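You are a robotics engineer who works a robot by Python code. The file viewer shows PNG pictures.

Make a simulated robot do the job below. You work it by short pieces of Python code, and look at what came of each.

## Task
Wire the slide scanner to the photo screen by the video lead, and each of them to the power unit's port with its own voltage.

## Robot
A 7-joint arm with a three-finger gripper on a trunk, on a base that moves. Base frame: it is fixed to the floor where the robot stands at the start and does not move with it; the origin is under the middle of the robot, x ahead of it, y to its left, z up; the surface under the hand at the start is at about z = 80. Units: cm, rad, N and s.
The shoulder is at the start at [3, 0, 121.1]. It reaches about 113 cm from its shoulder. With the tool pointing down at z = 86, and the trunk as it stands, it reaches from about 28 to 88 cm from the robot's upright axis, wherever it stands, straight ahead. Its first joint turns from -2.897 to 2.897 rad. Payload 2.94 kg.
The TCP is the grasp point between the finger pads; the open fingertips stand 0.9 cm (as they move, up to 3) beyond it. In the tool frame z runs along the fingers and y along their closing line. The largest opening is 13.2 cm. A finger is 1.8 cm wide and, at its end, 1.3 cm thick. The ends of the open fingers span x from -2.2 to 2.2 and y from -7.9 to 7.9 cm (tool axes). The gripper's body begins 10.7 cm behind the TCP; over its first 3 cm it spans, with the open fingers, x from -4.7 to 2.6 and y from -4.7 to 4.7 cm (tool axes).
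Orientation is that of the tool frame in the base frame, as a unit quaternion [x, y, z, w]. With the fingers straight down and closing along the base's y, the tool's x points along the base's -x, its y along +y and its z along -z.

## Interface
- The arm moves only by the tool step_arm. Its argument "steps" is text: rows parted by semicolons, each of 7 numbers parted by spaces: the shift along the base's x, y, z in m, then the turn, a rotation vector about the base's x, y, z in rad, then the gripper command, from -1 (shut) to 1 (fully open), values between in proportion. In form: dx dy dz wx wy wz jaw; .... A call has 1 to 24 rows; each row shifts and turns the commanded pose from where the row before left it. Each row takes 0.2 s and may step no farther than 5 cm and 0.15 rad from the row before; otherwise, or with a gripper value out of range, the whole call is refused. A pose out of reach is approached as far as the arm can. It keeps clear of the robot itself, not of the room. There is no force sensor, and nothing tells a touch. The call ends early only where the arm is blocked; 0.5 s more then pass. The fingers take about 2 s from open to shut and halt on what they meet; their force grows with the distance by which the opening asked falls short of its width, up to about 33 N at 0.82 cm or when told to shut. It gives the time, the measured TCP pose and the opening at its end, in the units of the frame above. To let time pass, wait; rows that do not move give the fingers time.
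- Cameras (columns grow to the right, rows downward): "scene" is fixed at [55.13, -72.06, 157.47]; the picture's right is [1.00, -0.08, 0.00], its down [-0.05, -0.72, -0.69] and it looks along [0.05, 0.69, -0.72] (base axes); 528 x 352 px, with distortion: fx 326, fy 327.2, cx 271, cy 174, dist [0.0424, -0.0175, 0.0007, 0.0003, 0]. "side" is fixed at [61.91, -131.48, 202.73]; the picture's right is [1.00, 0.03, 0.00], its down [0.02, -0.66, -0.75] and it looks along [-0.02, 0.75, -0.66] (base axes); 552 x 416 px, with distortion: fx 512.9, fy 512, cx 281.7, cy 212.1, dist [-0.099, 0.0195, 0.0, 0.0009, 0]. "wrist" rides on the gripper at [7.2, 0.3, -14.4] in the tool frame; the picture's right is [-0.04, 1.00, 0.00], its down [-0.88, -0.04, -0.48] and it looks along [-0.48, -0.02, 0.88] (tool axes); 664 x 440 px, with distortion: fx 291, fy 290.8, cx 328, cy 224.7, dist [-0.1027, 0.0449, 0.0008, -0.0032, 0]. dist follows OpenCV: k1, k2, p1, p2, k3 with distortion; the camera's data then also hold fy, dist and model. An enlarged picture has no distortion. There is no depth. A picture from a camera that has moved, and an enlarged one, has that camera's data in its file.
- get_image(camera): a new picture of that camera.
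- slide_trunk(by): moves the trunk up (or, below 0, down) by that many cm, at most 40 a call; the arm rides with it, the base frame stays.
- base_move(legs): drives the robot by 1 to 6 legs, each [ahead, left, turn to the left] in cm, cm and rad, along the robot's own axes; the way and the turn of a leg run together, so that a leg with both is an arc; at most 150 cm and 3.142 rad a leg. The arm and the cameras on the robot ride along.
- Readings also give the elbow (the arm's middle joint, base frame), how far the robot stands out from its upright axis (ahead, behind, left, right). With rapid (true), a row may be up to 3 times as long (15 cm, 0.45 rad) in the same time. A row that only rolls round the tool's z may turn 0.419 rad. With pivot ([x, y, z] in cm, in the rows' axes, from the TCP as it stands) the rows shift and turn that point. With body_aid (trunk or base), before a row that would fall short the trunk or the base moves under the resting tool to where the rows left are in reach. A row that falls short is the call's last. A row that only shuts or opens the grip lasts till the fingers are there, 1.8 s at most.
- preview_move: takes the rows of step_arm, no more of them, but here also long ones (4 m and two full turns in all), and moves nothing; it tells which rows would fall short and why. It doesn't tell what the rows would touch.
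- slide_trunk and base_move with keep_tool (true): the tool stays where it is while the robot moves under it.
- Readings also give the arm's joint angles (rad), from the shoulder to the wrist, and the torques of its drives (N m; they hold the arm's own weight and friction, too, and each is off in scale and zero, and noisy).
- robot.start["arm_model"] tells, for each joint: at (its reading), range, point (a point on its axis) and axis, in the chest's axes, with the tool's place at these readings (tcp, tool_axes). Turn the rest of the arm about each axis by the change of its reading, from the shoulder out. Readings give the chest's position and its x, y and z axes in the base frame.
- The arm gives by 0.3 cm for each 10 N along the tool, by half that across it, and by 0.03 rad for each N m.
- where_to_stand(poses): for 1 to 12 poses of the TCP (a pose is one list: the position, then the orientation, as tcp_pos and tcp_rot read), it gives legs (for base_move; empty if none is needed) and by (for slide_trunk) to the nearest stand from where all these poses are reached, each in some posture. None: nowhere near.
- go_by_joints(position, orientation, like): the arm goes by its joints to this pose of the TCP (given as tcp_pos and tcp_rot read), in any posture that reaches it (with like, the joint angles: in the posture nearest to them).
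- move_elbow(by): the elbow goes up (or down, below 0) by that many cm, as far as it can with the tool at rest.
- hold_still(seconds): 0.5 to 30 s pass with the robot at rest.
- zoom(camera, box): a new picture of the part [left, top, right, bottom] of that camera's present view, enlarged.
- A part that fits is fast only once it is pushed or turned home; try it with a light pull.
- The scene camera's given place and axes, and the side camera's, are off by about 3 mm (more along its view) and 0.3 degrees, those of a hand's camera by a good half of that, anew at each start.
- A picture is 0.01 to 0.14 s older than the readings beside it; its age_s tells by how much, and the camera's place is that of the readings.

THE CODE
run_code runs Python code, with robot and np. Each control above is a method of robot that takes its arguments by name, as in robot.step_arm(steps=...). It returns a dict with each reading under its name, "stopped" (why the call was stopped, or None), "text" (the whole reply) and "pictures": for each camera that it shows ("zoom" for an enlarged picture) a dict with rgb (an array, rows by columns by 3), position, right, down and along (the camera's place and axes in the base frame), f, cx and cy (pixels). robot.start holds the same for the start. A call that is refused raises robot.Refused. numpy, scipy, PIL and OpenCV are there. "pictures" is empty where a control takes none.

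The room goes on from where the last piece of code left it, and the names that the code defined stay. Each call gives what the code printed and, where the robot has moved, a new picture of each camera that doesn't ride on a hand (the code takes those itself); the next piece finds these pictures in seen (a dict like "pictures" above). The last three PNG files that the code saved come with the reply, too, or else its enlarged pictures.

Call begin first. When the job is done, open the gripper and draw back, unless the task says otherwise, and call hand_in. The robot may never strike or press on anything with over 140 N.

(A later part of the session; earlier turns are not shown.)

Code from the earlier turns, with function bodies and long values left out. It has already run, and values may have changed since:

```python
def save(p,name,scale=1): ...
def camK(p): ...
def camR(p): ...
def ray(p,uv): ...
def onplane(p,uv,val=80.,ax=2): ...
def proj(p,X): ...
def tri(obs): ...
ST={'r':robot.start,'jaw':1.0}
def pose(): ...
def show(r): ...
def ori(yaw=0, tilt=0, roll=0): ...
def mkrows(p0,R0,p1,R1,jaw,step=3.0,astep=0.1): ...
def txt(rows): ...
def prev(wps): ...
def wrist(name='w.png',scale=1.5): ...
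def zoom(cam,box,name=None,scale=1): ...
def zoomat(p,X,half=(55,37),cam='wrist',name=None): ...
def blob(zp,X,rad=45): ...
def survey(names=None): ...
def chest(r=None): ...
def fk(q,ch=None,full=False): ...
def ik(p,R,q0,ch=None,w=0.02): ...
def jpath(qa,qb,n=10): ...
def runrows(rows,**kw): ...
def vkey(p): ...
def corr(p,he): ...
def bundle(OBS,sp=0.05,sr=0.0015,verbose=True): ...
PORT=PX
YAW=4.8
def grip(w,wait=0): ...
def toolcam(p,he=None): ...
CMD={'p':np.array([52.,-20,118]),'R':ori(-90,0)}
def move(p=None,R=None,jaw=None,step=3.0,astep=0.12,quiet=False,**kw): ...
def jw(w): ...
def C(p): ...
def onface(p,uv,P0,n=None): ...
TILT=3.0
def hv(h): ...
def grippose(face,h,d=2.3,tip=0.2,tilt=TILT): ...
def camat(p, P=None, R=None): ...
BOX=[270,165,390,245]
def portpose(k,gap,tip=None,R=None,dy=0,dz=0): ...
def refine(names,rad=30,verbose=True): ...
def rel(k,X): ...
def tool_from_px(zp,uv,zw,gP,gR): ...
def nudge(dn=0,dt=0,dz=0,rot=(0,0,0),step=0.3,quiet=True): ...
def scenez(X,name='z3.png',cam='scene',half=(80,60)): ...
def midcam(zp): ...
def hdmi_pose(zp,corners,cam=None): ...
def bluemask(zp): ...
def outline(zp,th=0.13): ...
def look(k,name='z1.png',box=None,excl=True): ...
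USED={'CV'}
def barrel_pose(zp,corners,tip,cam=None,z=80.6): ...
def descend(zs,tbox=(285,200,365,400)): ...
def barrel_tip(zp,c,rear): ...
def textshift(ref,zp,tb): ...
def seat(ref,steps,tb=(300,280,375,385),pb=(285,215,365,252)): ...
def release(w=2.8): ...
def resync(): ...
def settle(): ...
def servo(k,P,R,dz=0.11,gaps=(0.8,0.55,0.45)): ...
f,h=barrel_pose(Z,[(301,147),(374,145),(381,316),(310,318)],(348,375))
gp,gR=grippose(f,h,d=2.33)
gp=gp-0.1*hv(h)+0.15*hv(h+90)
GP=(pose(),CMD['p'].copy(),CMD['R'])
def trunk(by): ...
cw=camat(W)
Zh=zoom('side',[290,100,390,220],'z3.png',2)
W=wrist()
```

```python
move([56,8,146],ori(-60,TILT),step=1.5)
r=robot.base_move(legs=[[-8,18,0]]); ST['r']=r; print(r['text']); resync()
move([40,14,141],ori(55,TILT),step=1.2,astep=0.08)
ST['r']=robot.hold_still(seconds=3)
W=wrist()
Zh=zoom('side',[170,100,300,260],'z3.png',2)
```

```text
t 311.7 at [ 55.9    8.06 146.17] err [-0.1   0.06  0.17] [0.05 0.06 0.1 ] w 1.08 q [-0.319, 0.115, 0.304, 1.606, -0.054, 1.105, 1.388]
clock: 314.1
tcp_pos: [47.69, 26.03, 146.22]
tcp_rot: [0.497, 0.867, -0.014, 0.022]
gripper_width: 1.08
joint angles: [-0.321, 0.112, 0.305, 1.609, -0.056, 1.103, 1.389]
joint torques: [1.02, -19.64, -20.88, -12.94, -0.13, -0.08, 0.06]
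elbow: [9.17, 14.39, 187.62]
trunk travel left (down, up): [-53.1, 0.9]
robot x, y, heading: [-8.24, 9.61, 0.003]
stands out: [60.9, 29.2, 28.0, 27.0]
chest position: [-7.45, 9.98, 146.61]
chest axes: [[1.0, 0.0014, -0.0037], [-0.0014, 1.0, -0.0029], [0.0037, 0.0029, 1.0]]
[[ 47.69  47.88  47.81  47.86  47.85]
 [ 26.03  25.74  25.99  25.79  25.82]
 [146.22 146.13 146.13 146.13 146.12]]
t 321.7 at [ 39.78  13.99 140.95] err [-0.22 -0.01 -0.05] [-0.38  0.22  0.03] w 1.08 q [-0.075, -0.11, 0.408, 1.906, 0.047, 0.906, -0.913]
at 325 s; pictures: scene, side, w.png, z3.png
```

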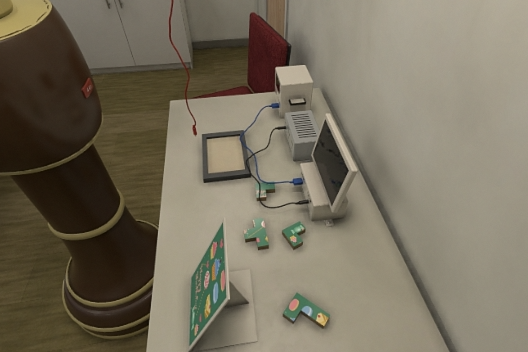

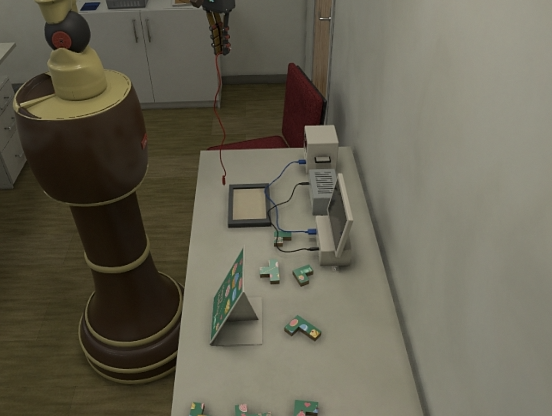

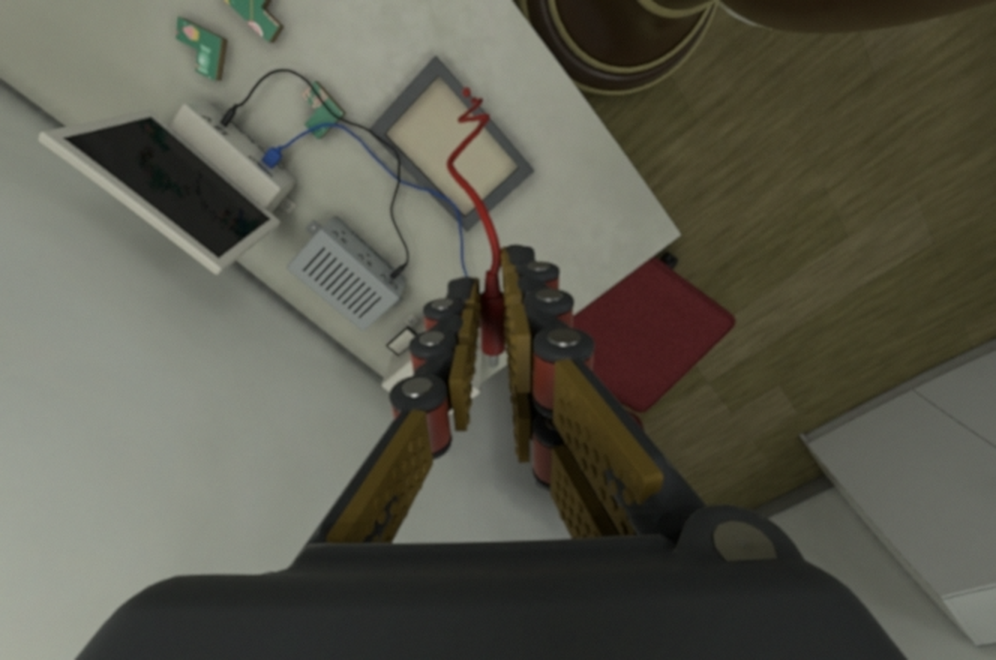

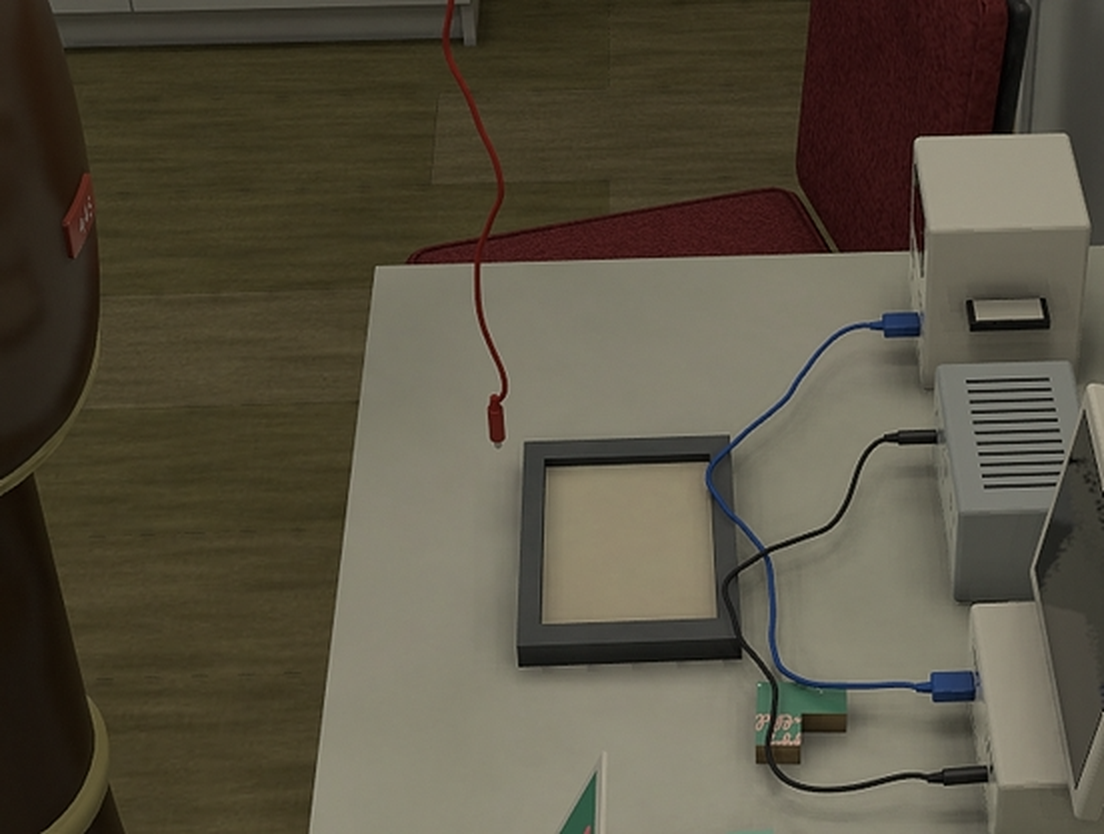

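```python
X,res=tri([(camat(W),(467/1.5,92/1.5)),(Zh,(496/2,420/2))]); print(X,res)
Xt=onplane(Zh,(498/2,448/2),X[1],1); print('tip',Xt)
off=Xt-CMD['p']; print(off)
tgt=np.array([31.5,10,0])-off; tgt[2]=CMD['p'][2]
move(tgt,step=1)
trunk(-(Xt[2]-81.5))
ST['r']=robot.hold_still(seconds=2)
Zh=zoom('side',[170,150,270,250],'z3.png',2)
Zh2=zoom('scene',[140,110,240,210],'z2.png',2)
```

```text
[38.06   6.771 95.171] [0.347 0.347]
tip [37.665  6.771 92.733]
[ -2.335  -7.229 -48.267]
t 329.5 at [ 33.81  17.08 140.95] err [-0.025 -0.149 -0.05 ] [ 0.03  0.17 -0.07] w 1.08 q [-0.162, -0.239, 0.421, 2.039, 0.051, 0.883, -0.826]
trunk [-7.72, 9.64, 135.58] [-41.9, 12.1] None
[[ 33.76  33.87  33.89  33.88  33.89]
 [ 17.16  17.22  17.23  17.22  17.23]
 [129.88 129.67 129.66 129.67 129.67]]
at 336 s; pictures: scene, side, z3.png, z2.png
```

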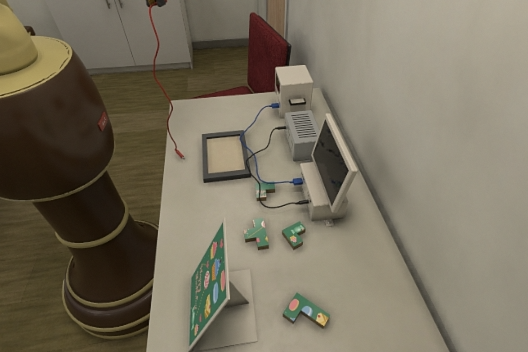

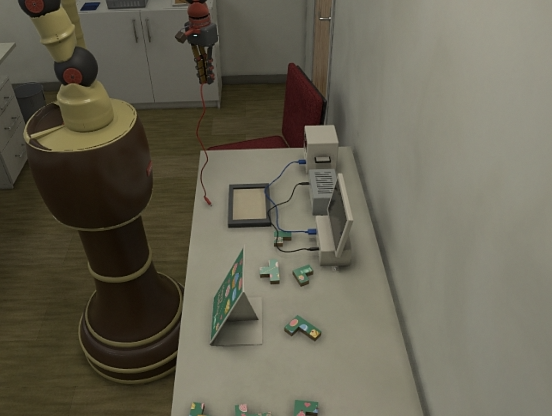

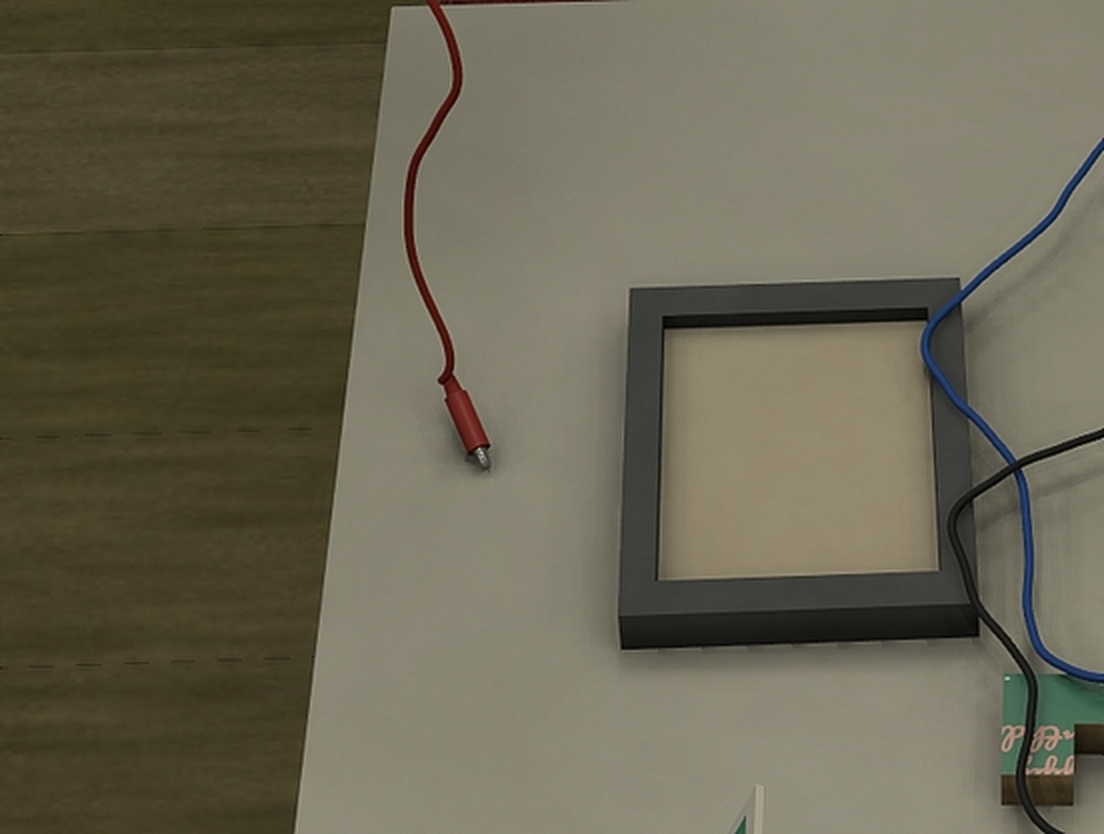

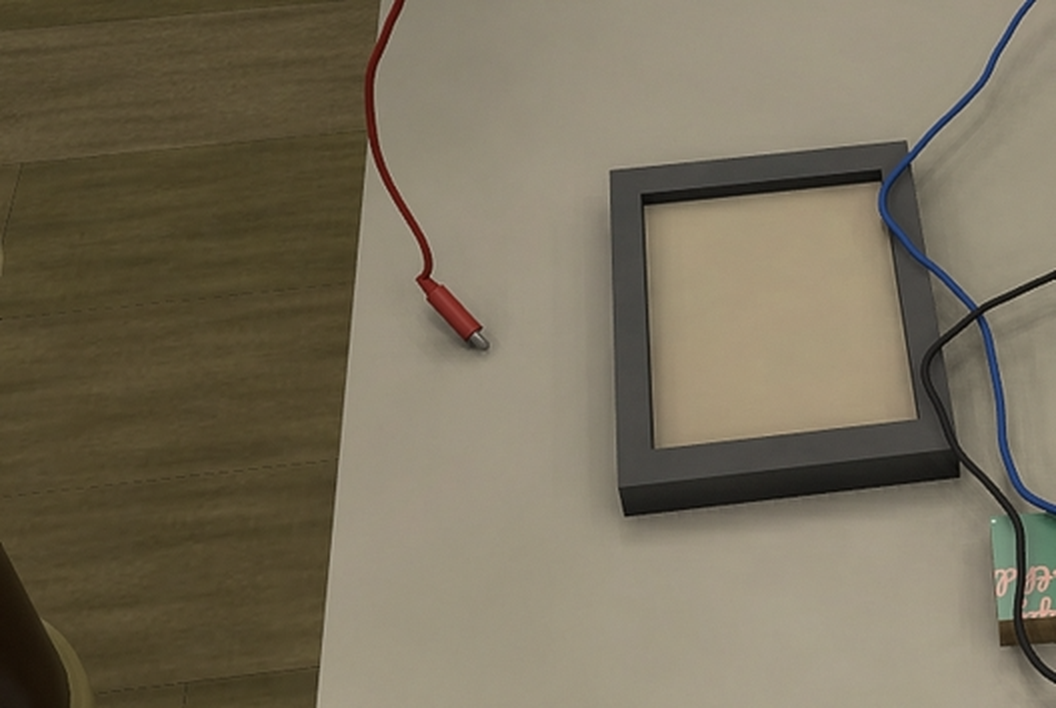

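```python
move([36,23,128],ori(60,TILT),step=1,quiet=True)
trunk(-6)
move([41,30,120],ori(55,TILT),step=1,quiet=True)
trunk(-7)
move([48,36,108],ori(40,TILT),step=1,quiet=True)
move([54,39.5,98],ori(18,TILT),step=1,quiet=True)
move([57,40.5,92],ori(YAW,TILT),step=1)
W=wrist(); Zk3=zoom('wrist',[270,175,390,255],'z3.png')
Zh2=zoom('scene',[150,80,300,180],'z2.png',2)
```

```text
trunk [-7.75, 9.81, 129.45] [-35.9, 18.1] None
[[ 35.94  36.07  35.9   35.93  35.92]
 [ 22.98  22.86  23.03  23.04  23.04]
 [122.23 122.17 122.21 122.19 122.19]]
trunk [-7.67, 9.83, 122.39] [-28.9, 25.1] None
[[ 41.13  41.21  41.19  41.19  41.19]
 [ 30.04  30.05  30.04  30.04  30.04]
 [113.29 113.08 113.08 113.07 113.06]]
t 353.4 at [56.73 40.49 91.73] err [-0.27 -0.01 -0.27] [-0.01  0.02 -0.1 ] w 1.08 q [-0.471, 0.665, 0.454, 1.269, -0.031, 0.698, 0.414]
at 353 s; pictures: scene, side, w.png, z3.png, z2.png
```

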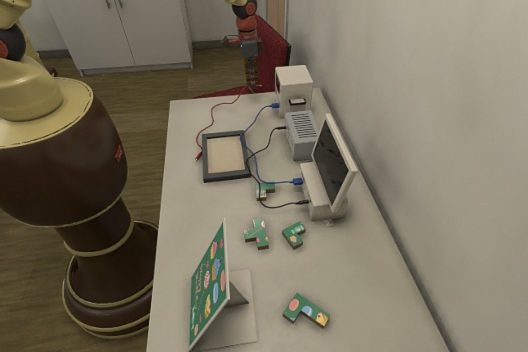

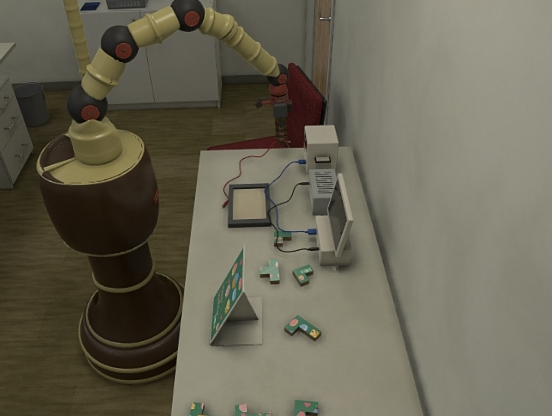

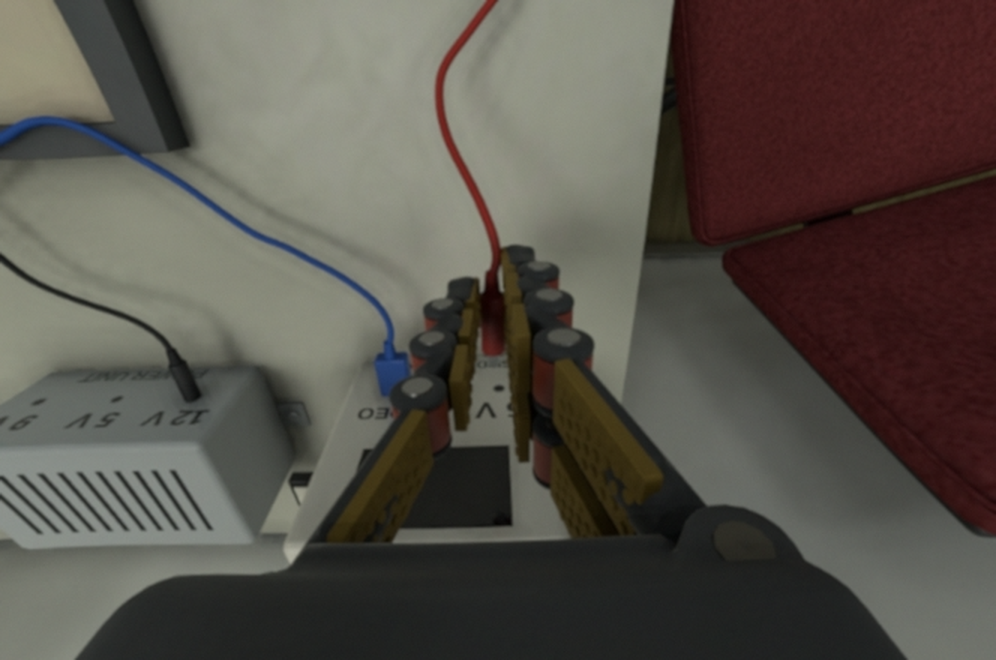

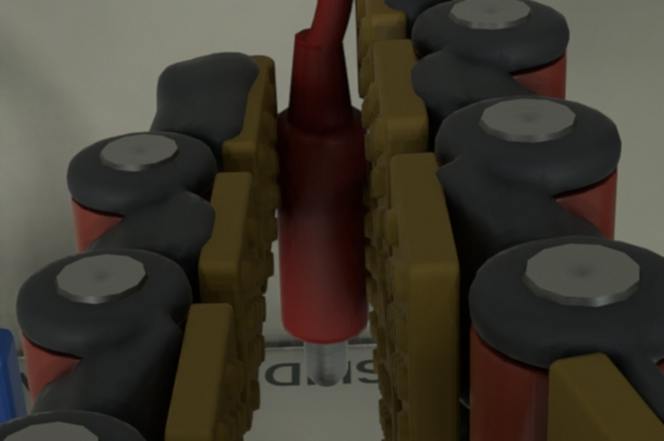

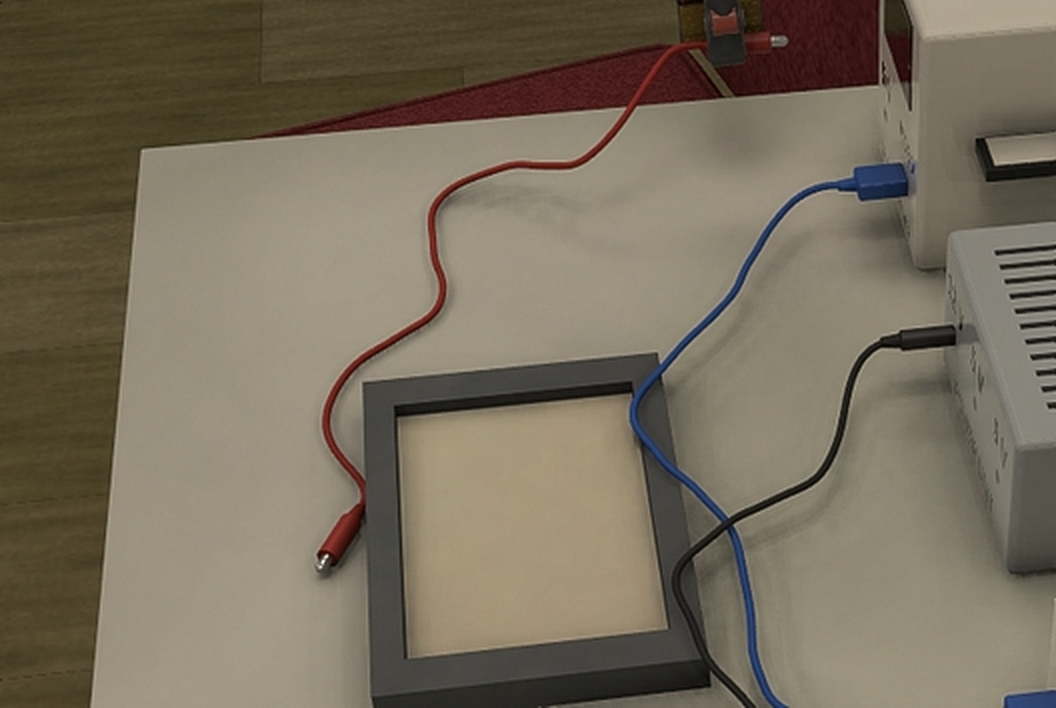

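```python
TIP,yw=barrel_tip(Zk3,(325.5,366),(320,128))
Rin=ori(YAW-yw,TILT)
p,R=portpose('C5',2.8,R=Rin,dz=0.35); move(p,R,step=1,quiet=True)
p,R=portpose('C5',1.3,R=Rin,dz=0.35); move(p,R,step=0.5)
settle()
P,R,Zj=look('C5',excl=False)
P,R=servo('C5',P,R,dz=0.14,gaps=(0.8,0.55))
zp=scenez(PORT['C5'])
```

```text
TIP [-3.451 -0.17   2.604] yaw in hand -1.3319118998151784
t 356.6 at [61.2  41.1  86.53] err [ 0.051  0.038 -0.114] [0.17 0.14 0.3 ] w 1.08 q [-0.449, 0.845, 0.412, 1.107, -0.023, 0.723, 0.358]
ports ['C5'] res [0. 0.] pose-cmd [ 0.063  0.046 -0.033] [ 0.005 -0.018  0.008] sd [0.095 0.029 0.121] [0.285 0.283 0.283]
   tip rel port [-1.232  0.042  0.318] q6 torque -0.1 w 1.08
ports ['C5'] res [0. 0.] pose-cmd [-0.126  0.042 -0.02 ] [ 0.005 -0.002  0.008] sd [0.093 0.028 0.12 ] [0.285 0.283 0.283]
   tip rel port [-0.989  0.028  0.187] q6 torque -0.08 w 1.08
ports ['C5'] res [ 0. -0.] pose-cmd [-0.055 -0.009 -0.073] [0.004 0.015 0.008] sd [0.092 0.026 0.123] [0.286 0.284 0.284]
   tip rel port [-0.485 -0.046  0.096] q6 torque -0.1 w 1.08
at 361 s; pictures: scene, side, z1.png, z3.png
```

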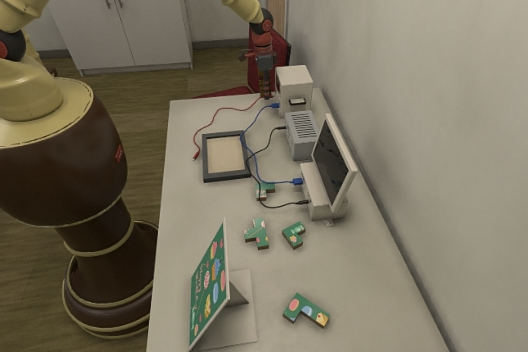

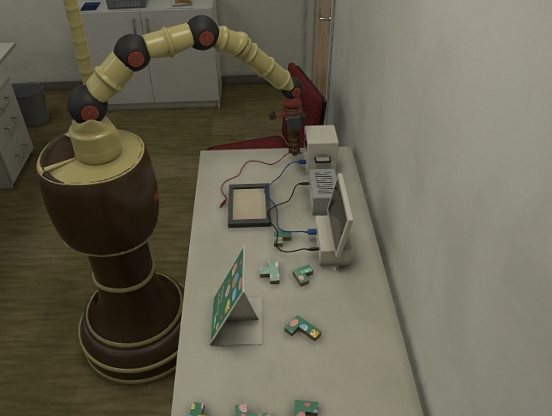

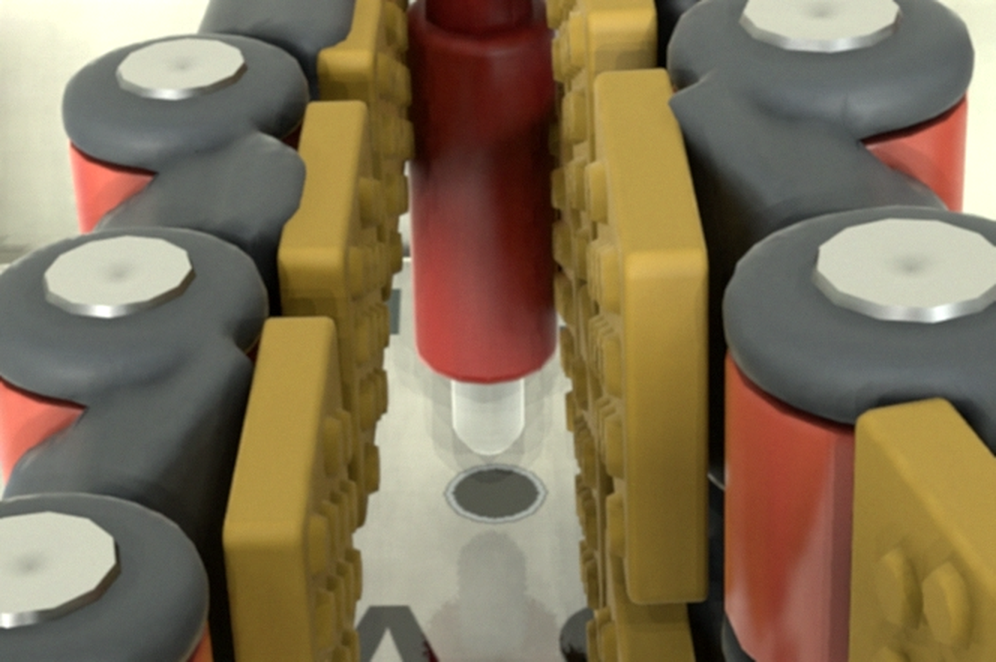

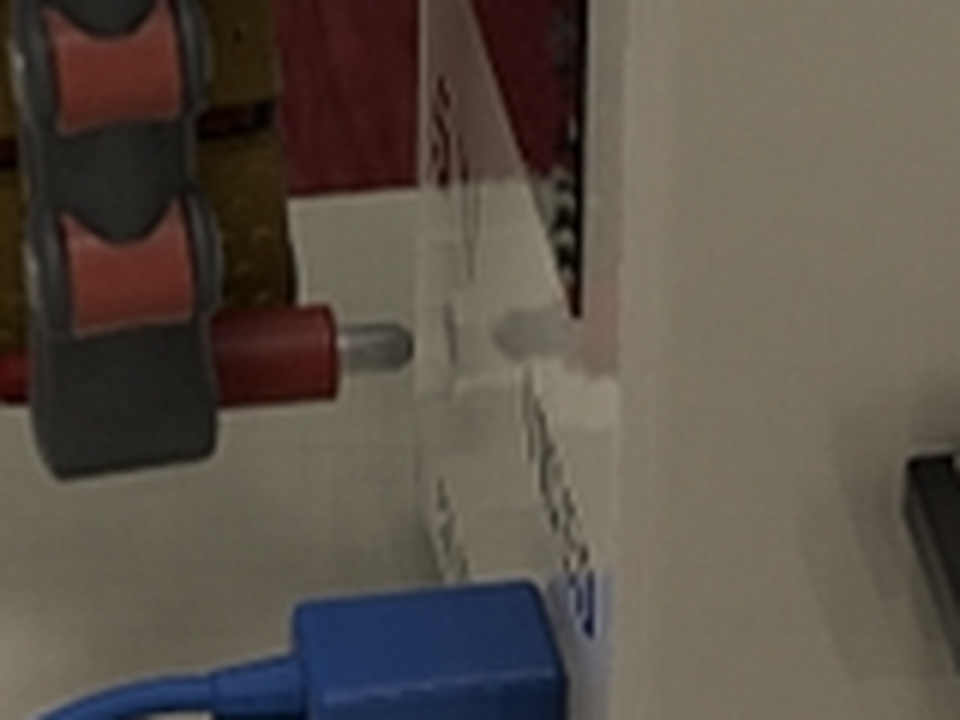

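```python
nudge(0.6,0.015,0.03,step=0.06); settle()
P,R,Zj=look('C5','z1.png')
zp=scenez(PORT['C5'])
```

```text
ports [] res [] pose-cmd [-0.034 -0.054 -0.007] [0. 0. 0.] sd [0.15 0.15 0.15] [0.286 0.286 0.286]
   tip rel port [ 0.133 -0.078  0.193] q6 torque -0.45 w 1.08
at 364 s; pictures: scene, side, z1.png, z3.png
```

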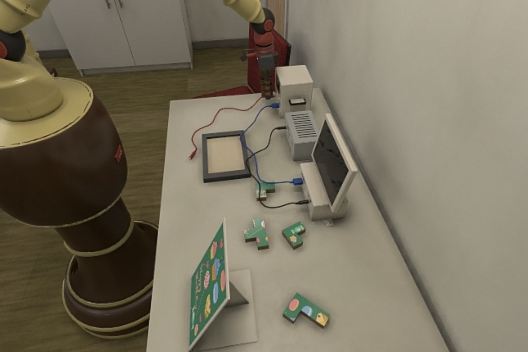

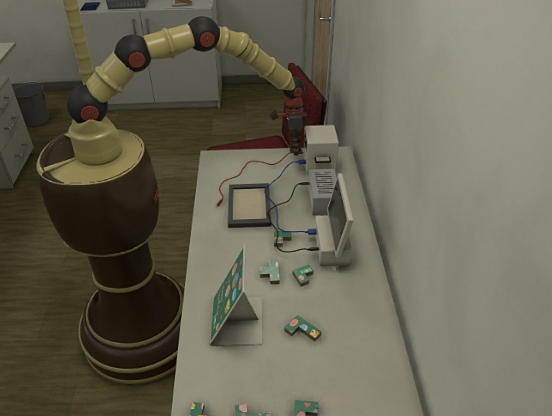

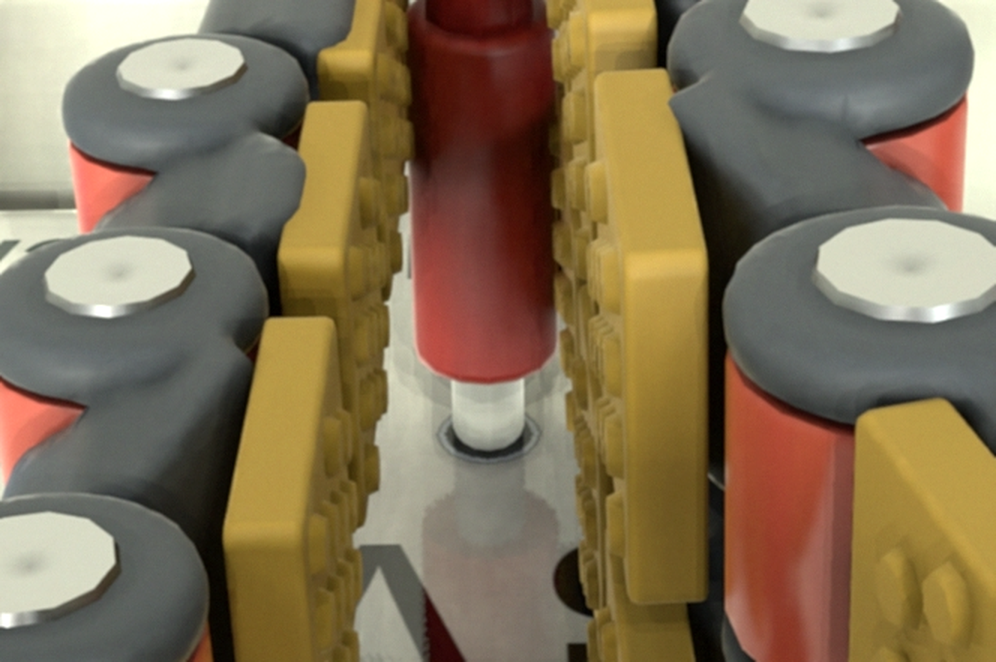

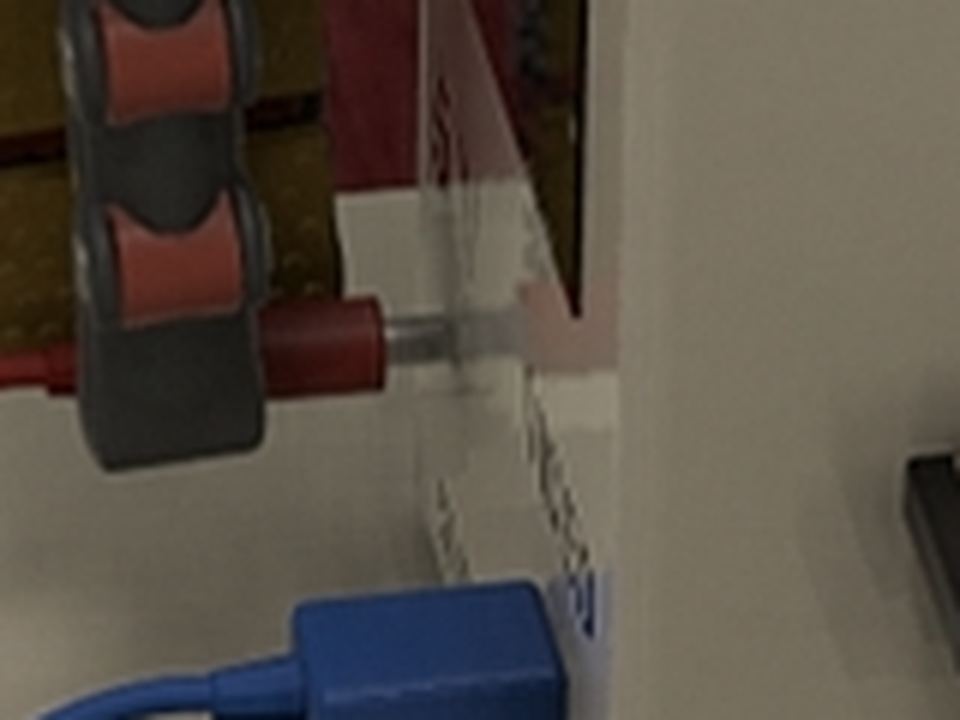

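```python
nudge(0.55,0,0,step=0.08)
P,R,Zj=look('C5',None)
nudge(0.55,0,0,step=0.08)
P,R,Zj=look('C5','z1.png')
TB=(250,295,300,375); PB=(290,228,360,265)
zp=seat(Zj,[0.25,0.2],TB,PB)
P,R,Zj=look('C5','z2.png')
zp=scenez(PORT['C5'])
```

```text
ports [] res [] pose-cmd [-0.158  0.003 -0.027] [0. 0. 0.] sd [0.15 0.15 0.15] [0.286 0.286 0.286]
   tip rel port [ 0.565 -0.01   0.173] q6 torque -1.87 w 1.08
ports [] res [] pose-cmd [-0.262 -0.005 -0.092] [0. 0. 0.] sd [0.15 0.15 0.15] [0.286 0.286 0.286]
   tip rel port [ 1.01  -0.01   0.108] q6 torque -2.56 w 1.08
step 0.25 face shift px (-0.75, -8.0) plug shift px (0.75, 0.5) deeper by mm 1.15 q6 torque -3.72
step 0.2 face shift px (-1.25, -8.75) plug shift px (-0.25, 0.5) deeper by mm 1.25 q6 torque -5.33
ports [] res [] pose-cmd [-0.426 -0.064 -0.087] [0. 0. 0.] sd [0.15 0.15 0.15] [0.286 0.286 0.286]
   tip rel port [ 1.292 -0.055  0.113] q6 torque -5.33 w 1.08
at 370 s; pictures: scene, side, z1.png, z2.png, z3.png
```

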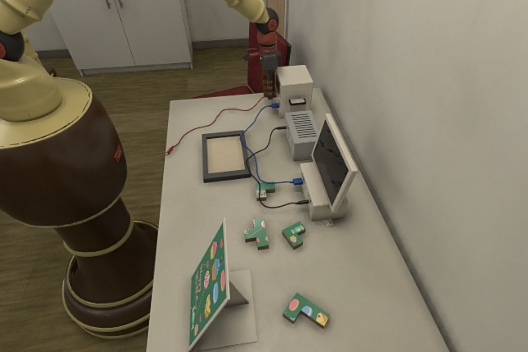

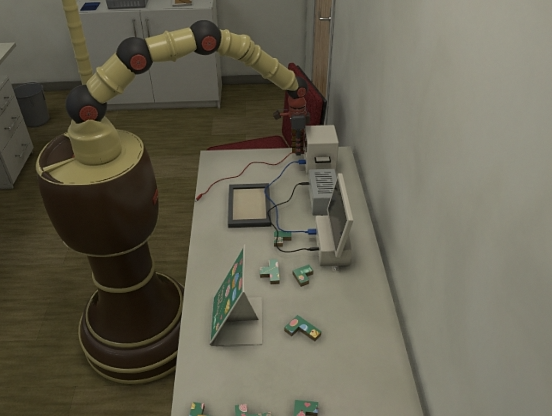

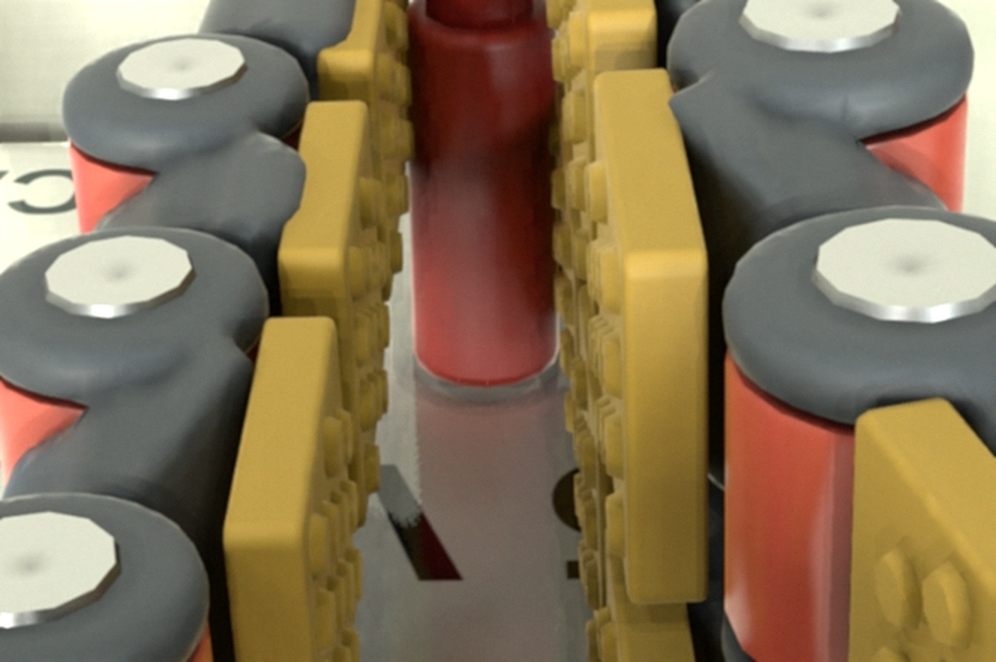

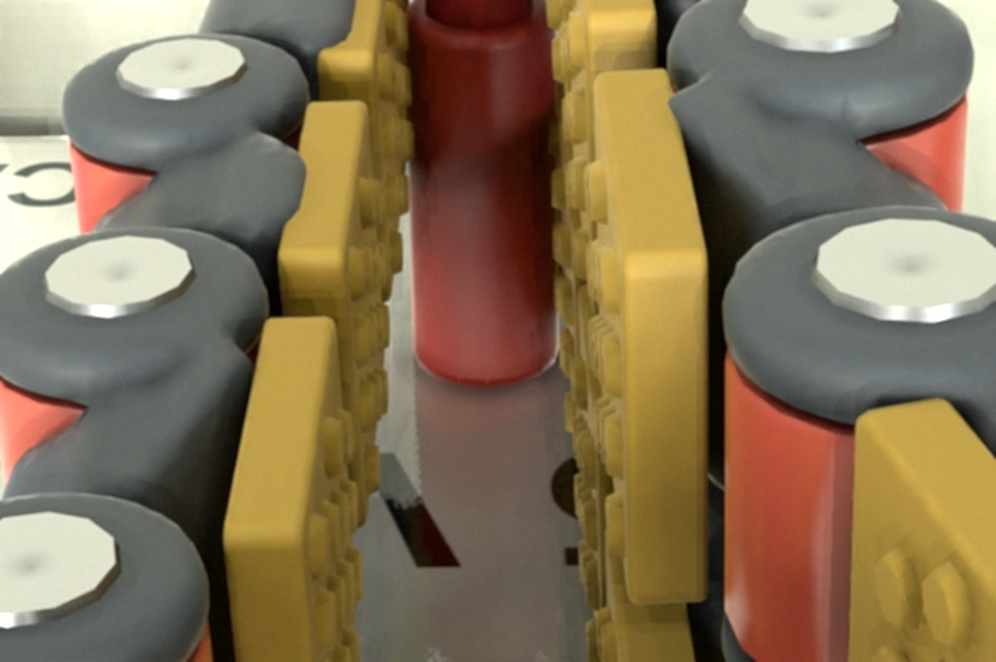

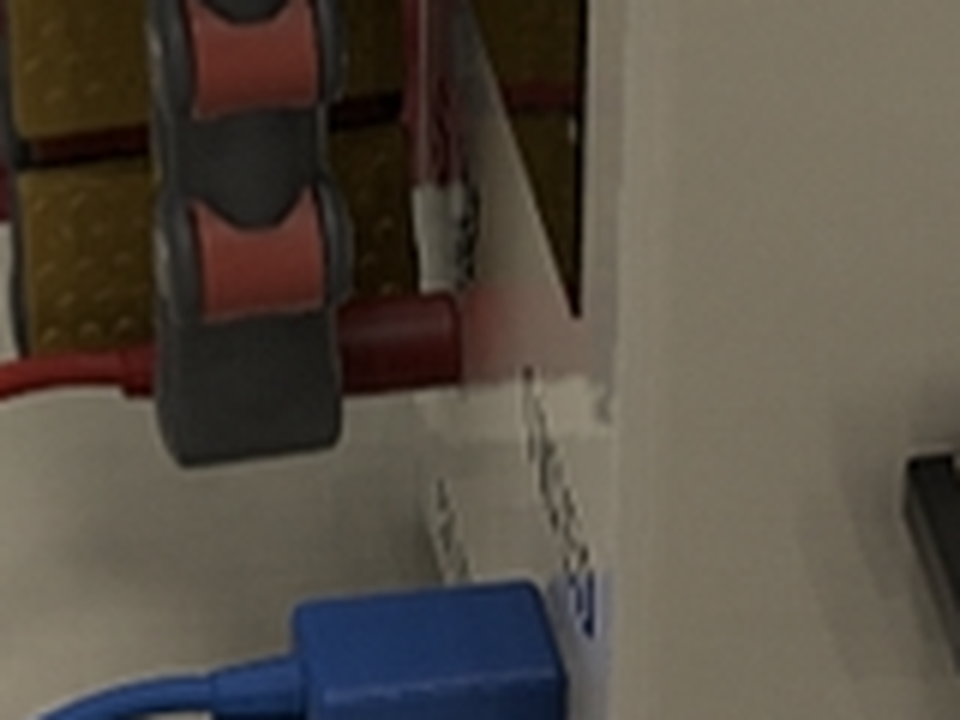

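```python
Za=zoom('scene',[130,110,218,170],'z1.png',1.5)
nudge(-0.65,0,0,step=0.2)
Zb_=zoom('scene',[130,110,218,170],'z2.png',1.5)
print(ST['r']['clock'],ST['r']['joint torques'])
```

```text
370.7 [-0.29, -35.77, -26.19, -13.07, -0.16, -1.5, 0.01]
at 371 s; pictures: scene, side, z1.png, z2.png
```

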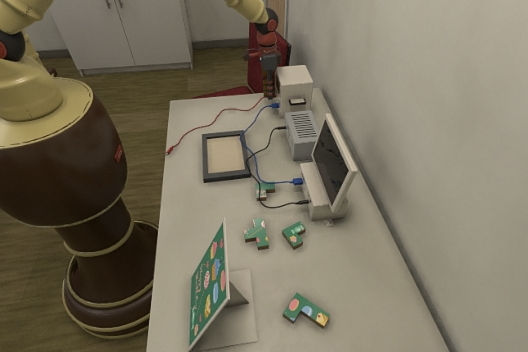

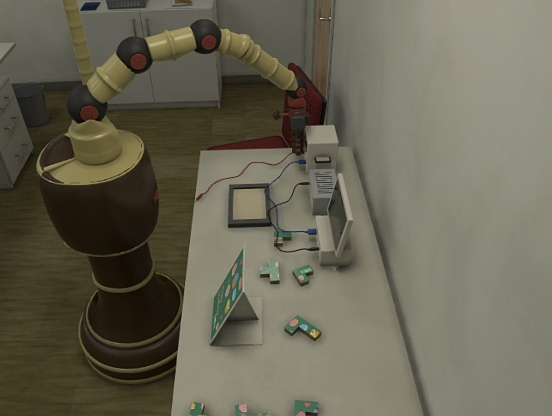

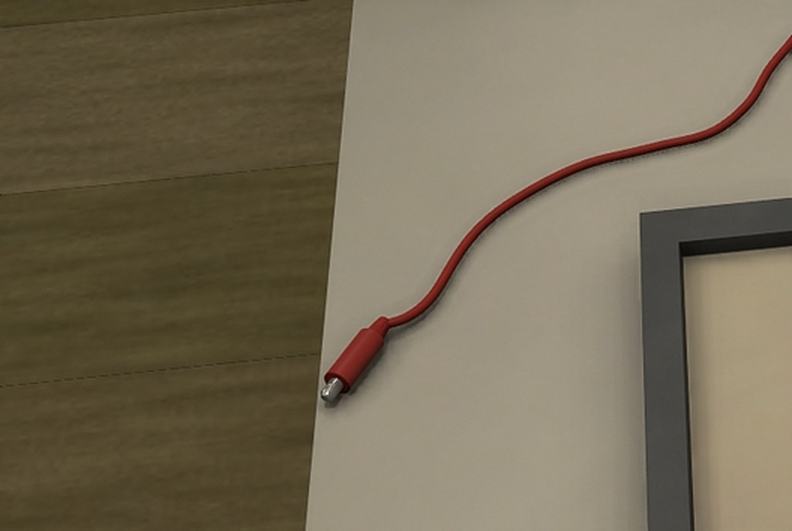

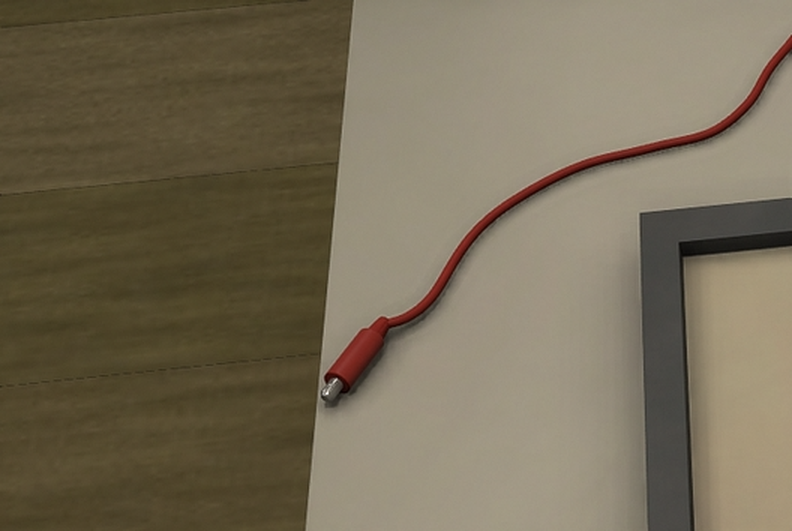

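```python
zp=seat(Zj,[-0.42,0.95,-0.6],TB,PB)
release(); USED.add('C5')
zp=scenez(PORT['C5'])
move([52,34,102],ori(-10,TILT),step=3,jaw=jw(3.2),quiet=True)
Za=zoom('scene',[130,110,218,170],'z1.png',1.5)
print([onplane(Za,(u/1.5,v/1.5),80.6) for u,v in [(374,335),(337,381),(325,400)]])
```

```text
step -0.42 face shift px (-2.25, 0.25) plug shift px (-0.5, -0.5) deeper by mm -0.10 q6 torque 1.2
step 0.95 face shift px (-1.0, -2.75) plug shift px (0.0, -1.75) deeper by mm 0.14 q6 torque -4.08
step -0.6 face shift px (-1.0, -2.0) plug shift px (-0.5, -1.0) deeper by mm 0.14 q6 torque -0.43
width 2.86 pos [63.4, 41.28, 86.4]
[array([26.689, 17.023, 80.6  ]), array([25.609, 14.39 , 80.6  ]), array([25.3  , 13.318, 80.6  ])]
at 382 s; pictures: scene, side, z3.png, z1.png
```

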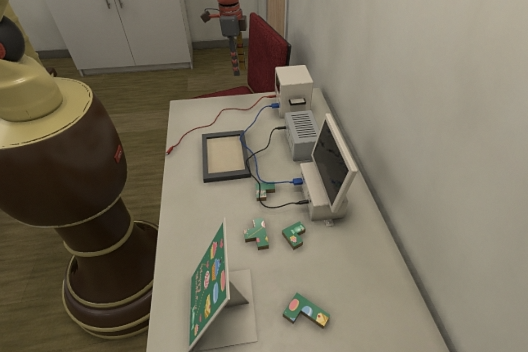

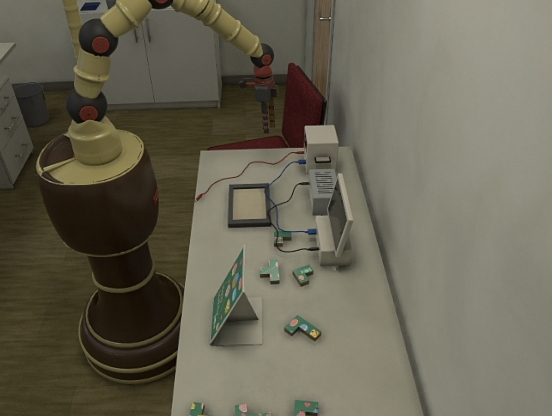

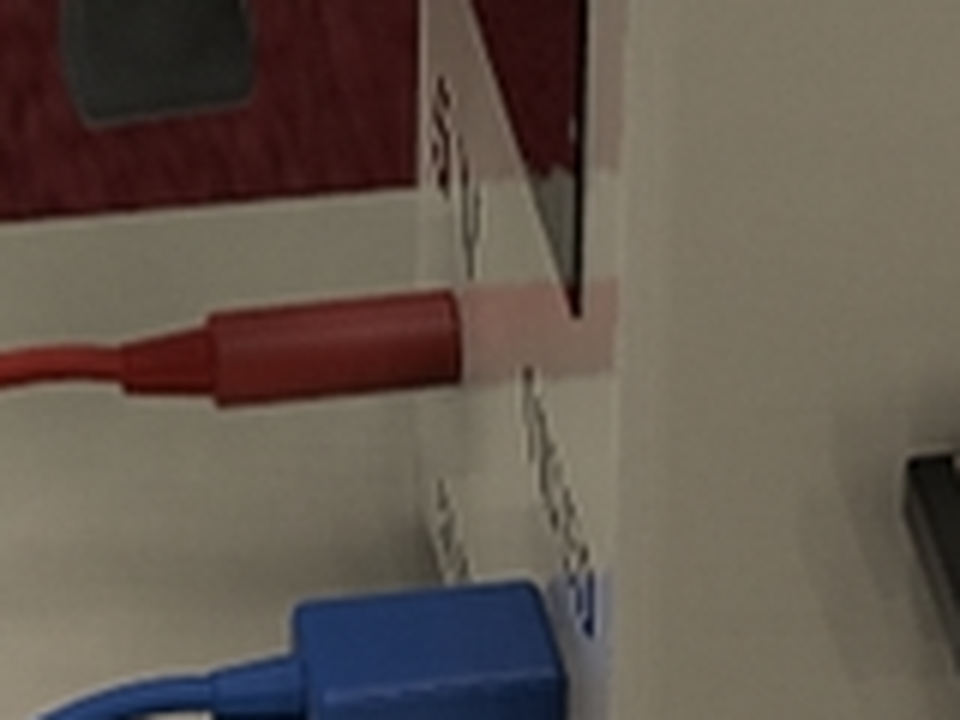

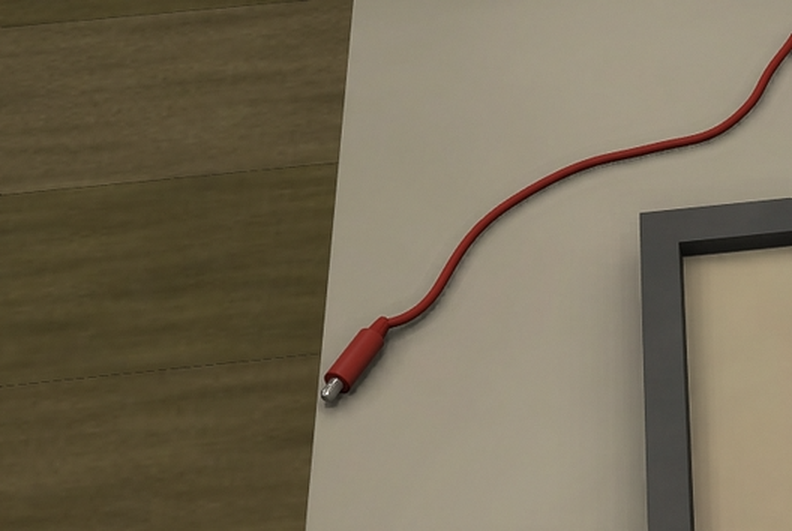

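```python
r=robot.base_move(legs=[[-7,0,0]]); ST['r']=r; print(r['robot x, y, heading'],r['stopped']); resync()
move([32,22,100],ori(-80,TILT),quiet=True)
move([26.5,16.5,90],ori(-111,TILT),step=2)
W=wrist(); Z=zoomat(W,[26.1,15.5,80.6],name='z1.png')
```

```text
[-14.87, 9.89, 0.004] None
[[ 44.73  44.78  44.79  44.79  44.79]
 [ 34.02  33.99  33.99  33.99  33.99]
 [101.84 101.8  101.78 101.79 101.79]]
t 389.8 at [26.34 16.56 90.07] err [-0.16  0.06  0.07] [ 0.11 -0.01 -0.19] w 3.13 q [-0.204, 0.12, 0.794, 1.922, -0.131, 0.335, 2.272]
at 390 s; pictures: scene, side, w.png, z1.png
```

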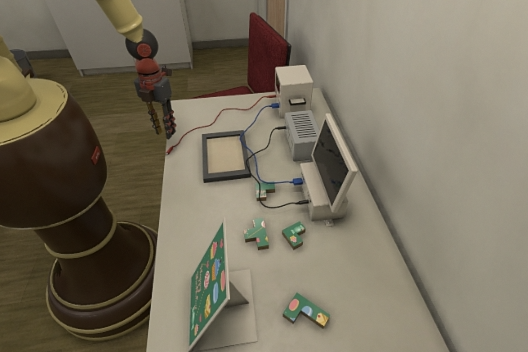

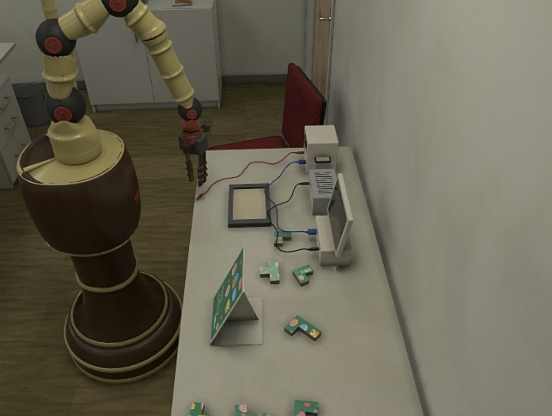

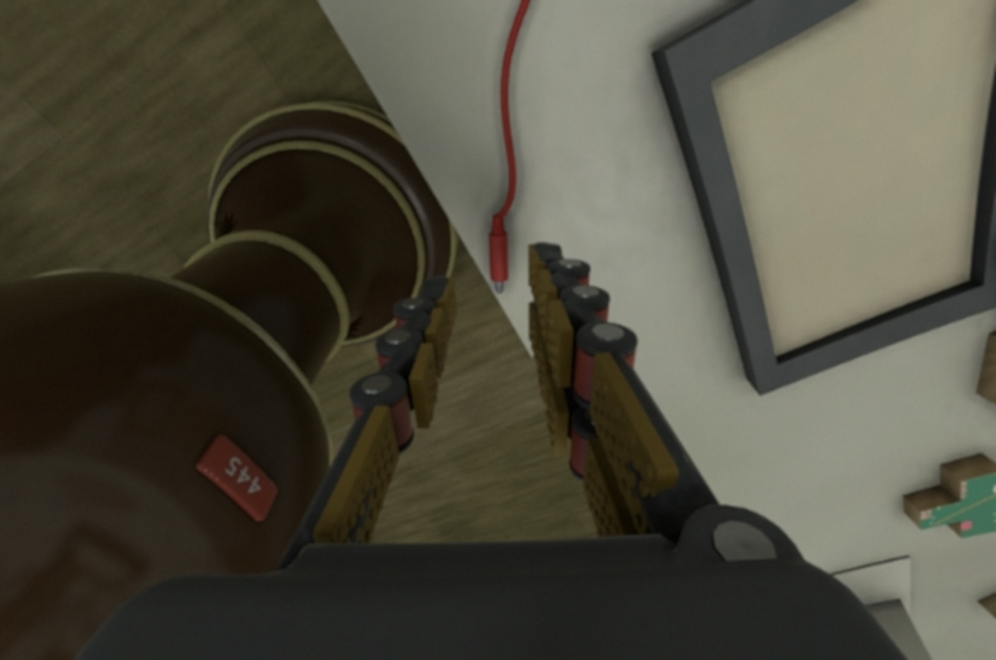

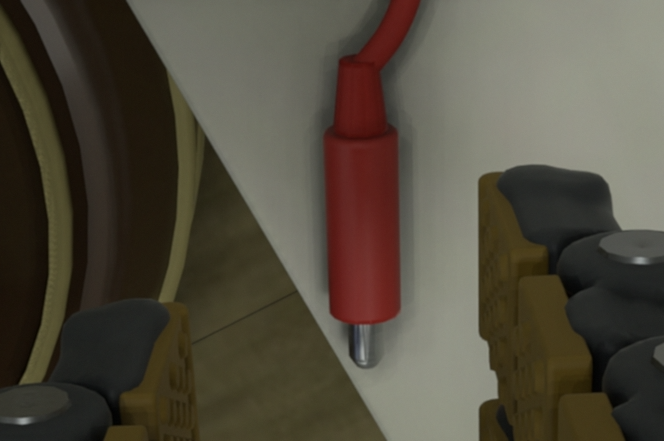

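```python
f,h=barrel_pose(Z,[(324,140),(398,138),(401,309),(330,310)],(366,369)); print(f)
gp,gR=grippose(f,h,d=2.33)
move(gp+[0,0,1.5],gR,step=1.2); grip(2.4,1)
Z=descend([0.5,0.2,0.0,-0.12]); save(Z,'z1.png')
```

```text
face [25.928 14.319 80.6  ] len 2.6161234601102725 w 1.047285579922552 1.0617605027785908 tip len 0.984000375031623 heading -111.87702447012762
[25.915 14.32  80.6  ]
t 391.2 at [26.94 16.64 84.66] err [0.1   0.017 0.014] [-0.37  0.06 -0.39] w 3.13 q [-0.208, 0.225, 0.866, 1.833, -0.194, 0.248, 2.358]
width 2.44 pos [26.9, 16.63, 84.62]
0.5 z 83.87 shift  [-18.5, -17.44, -4.7]
0.2 z 83.5 shift (-6, 19) [-19.21, -17.08, -4.24]
0.0 z 83.18 shift (4, 10) [-18.88, -17.16, -4.06]
-0.12 z 83.05 shift (-1, 3) [-19.27, -17.37, -4.47]
at 395 s; pictures: scene, side, z1.png
```

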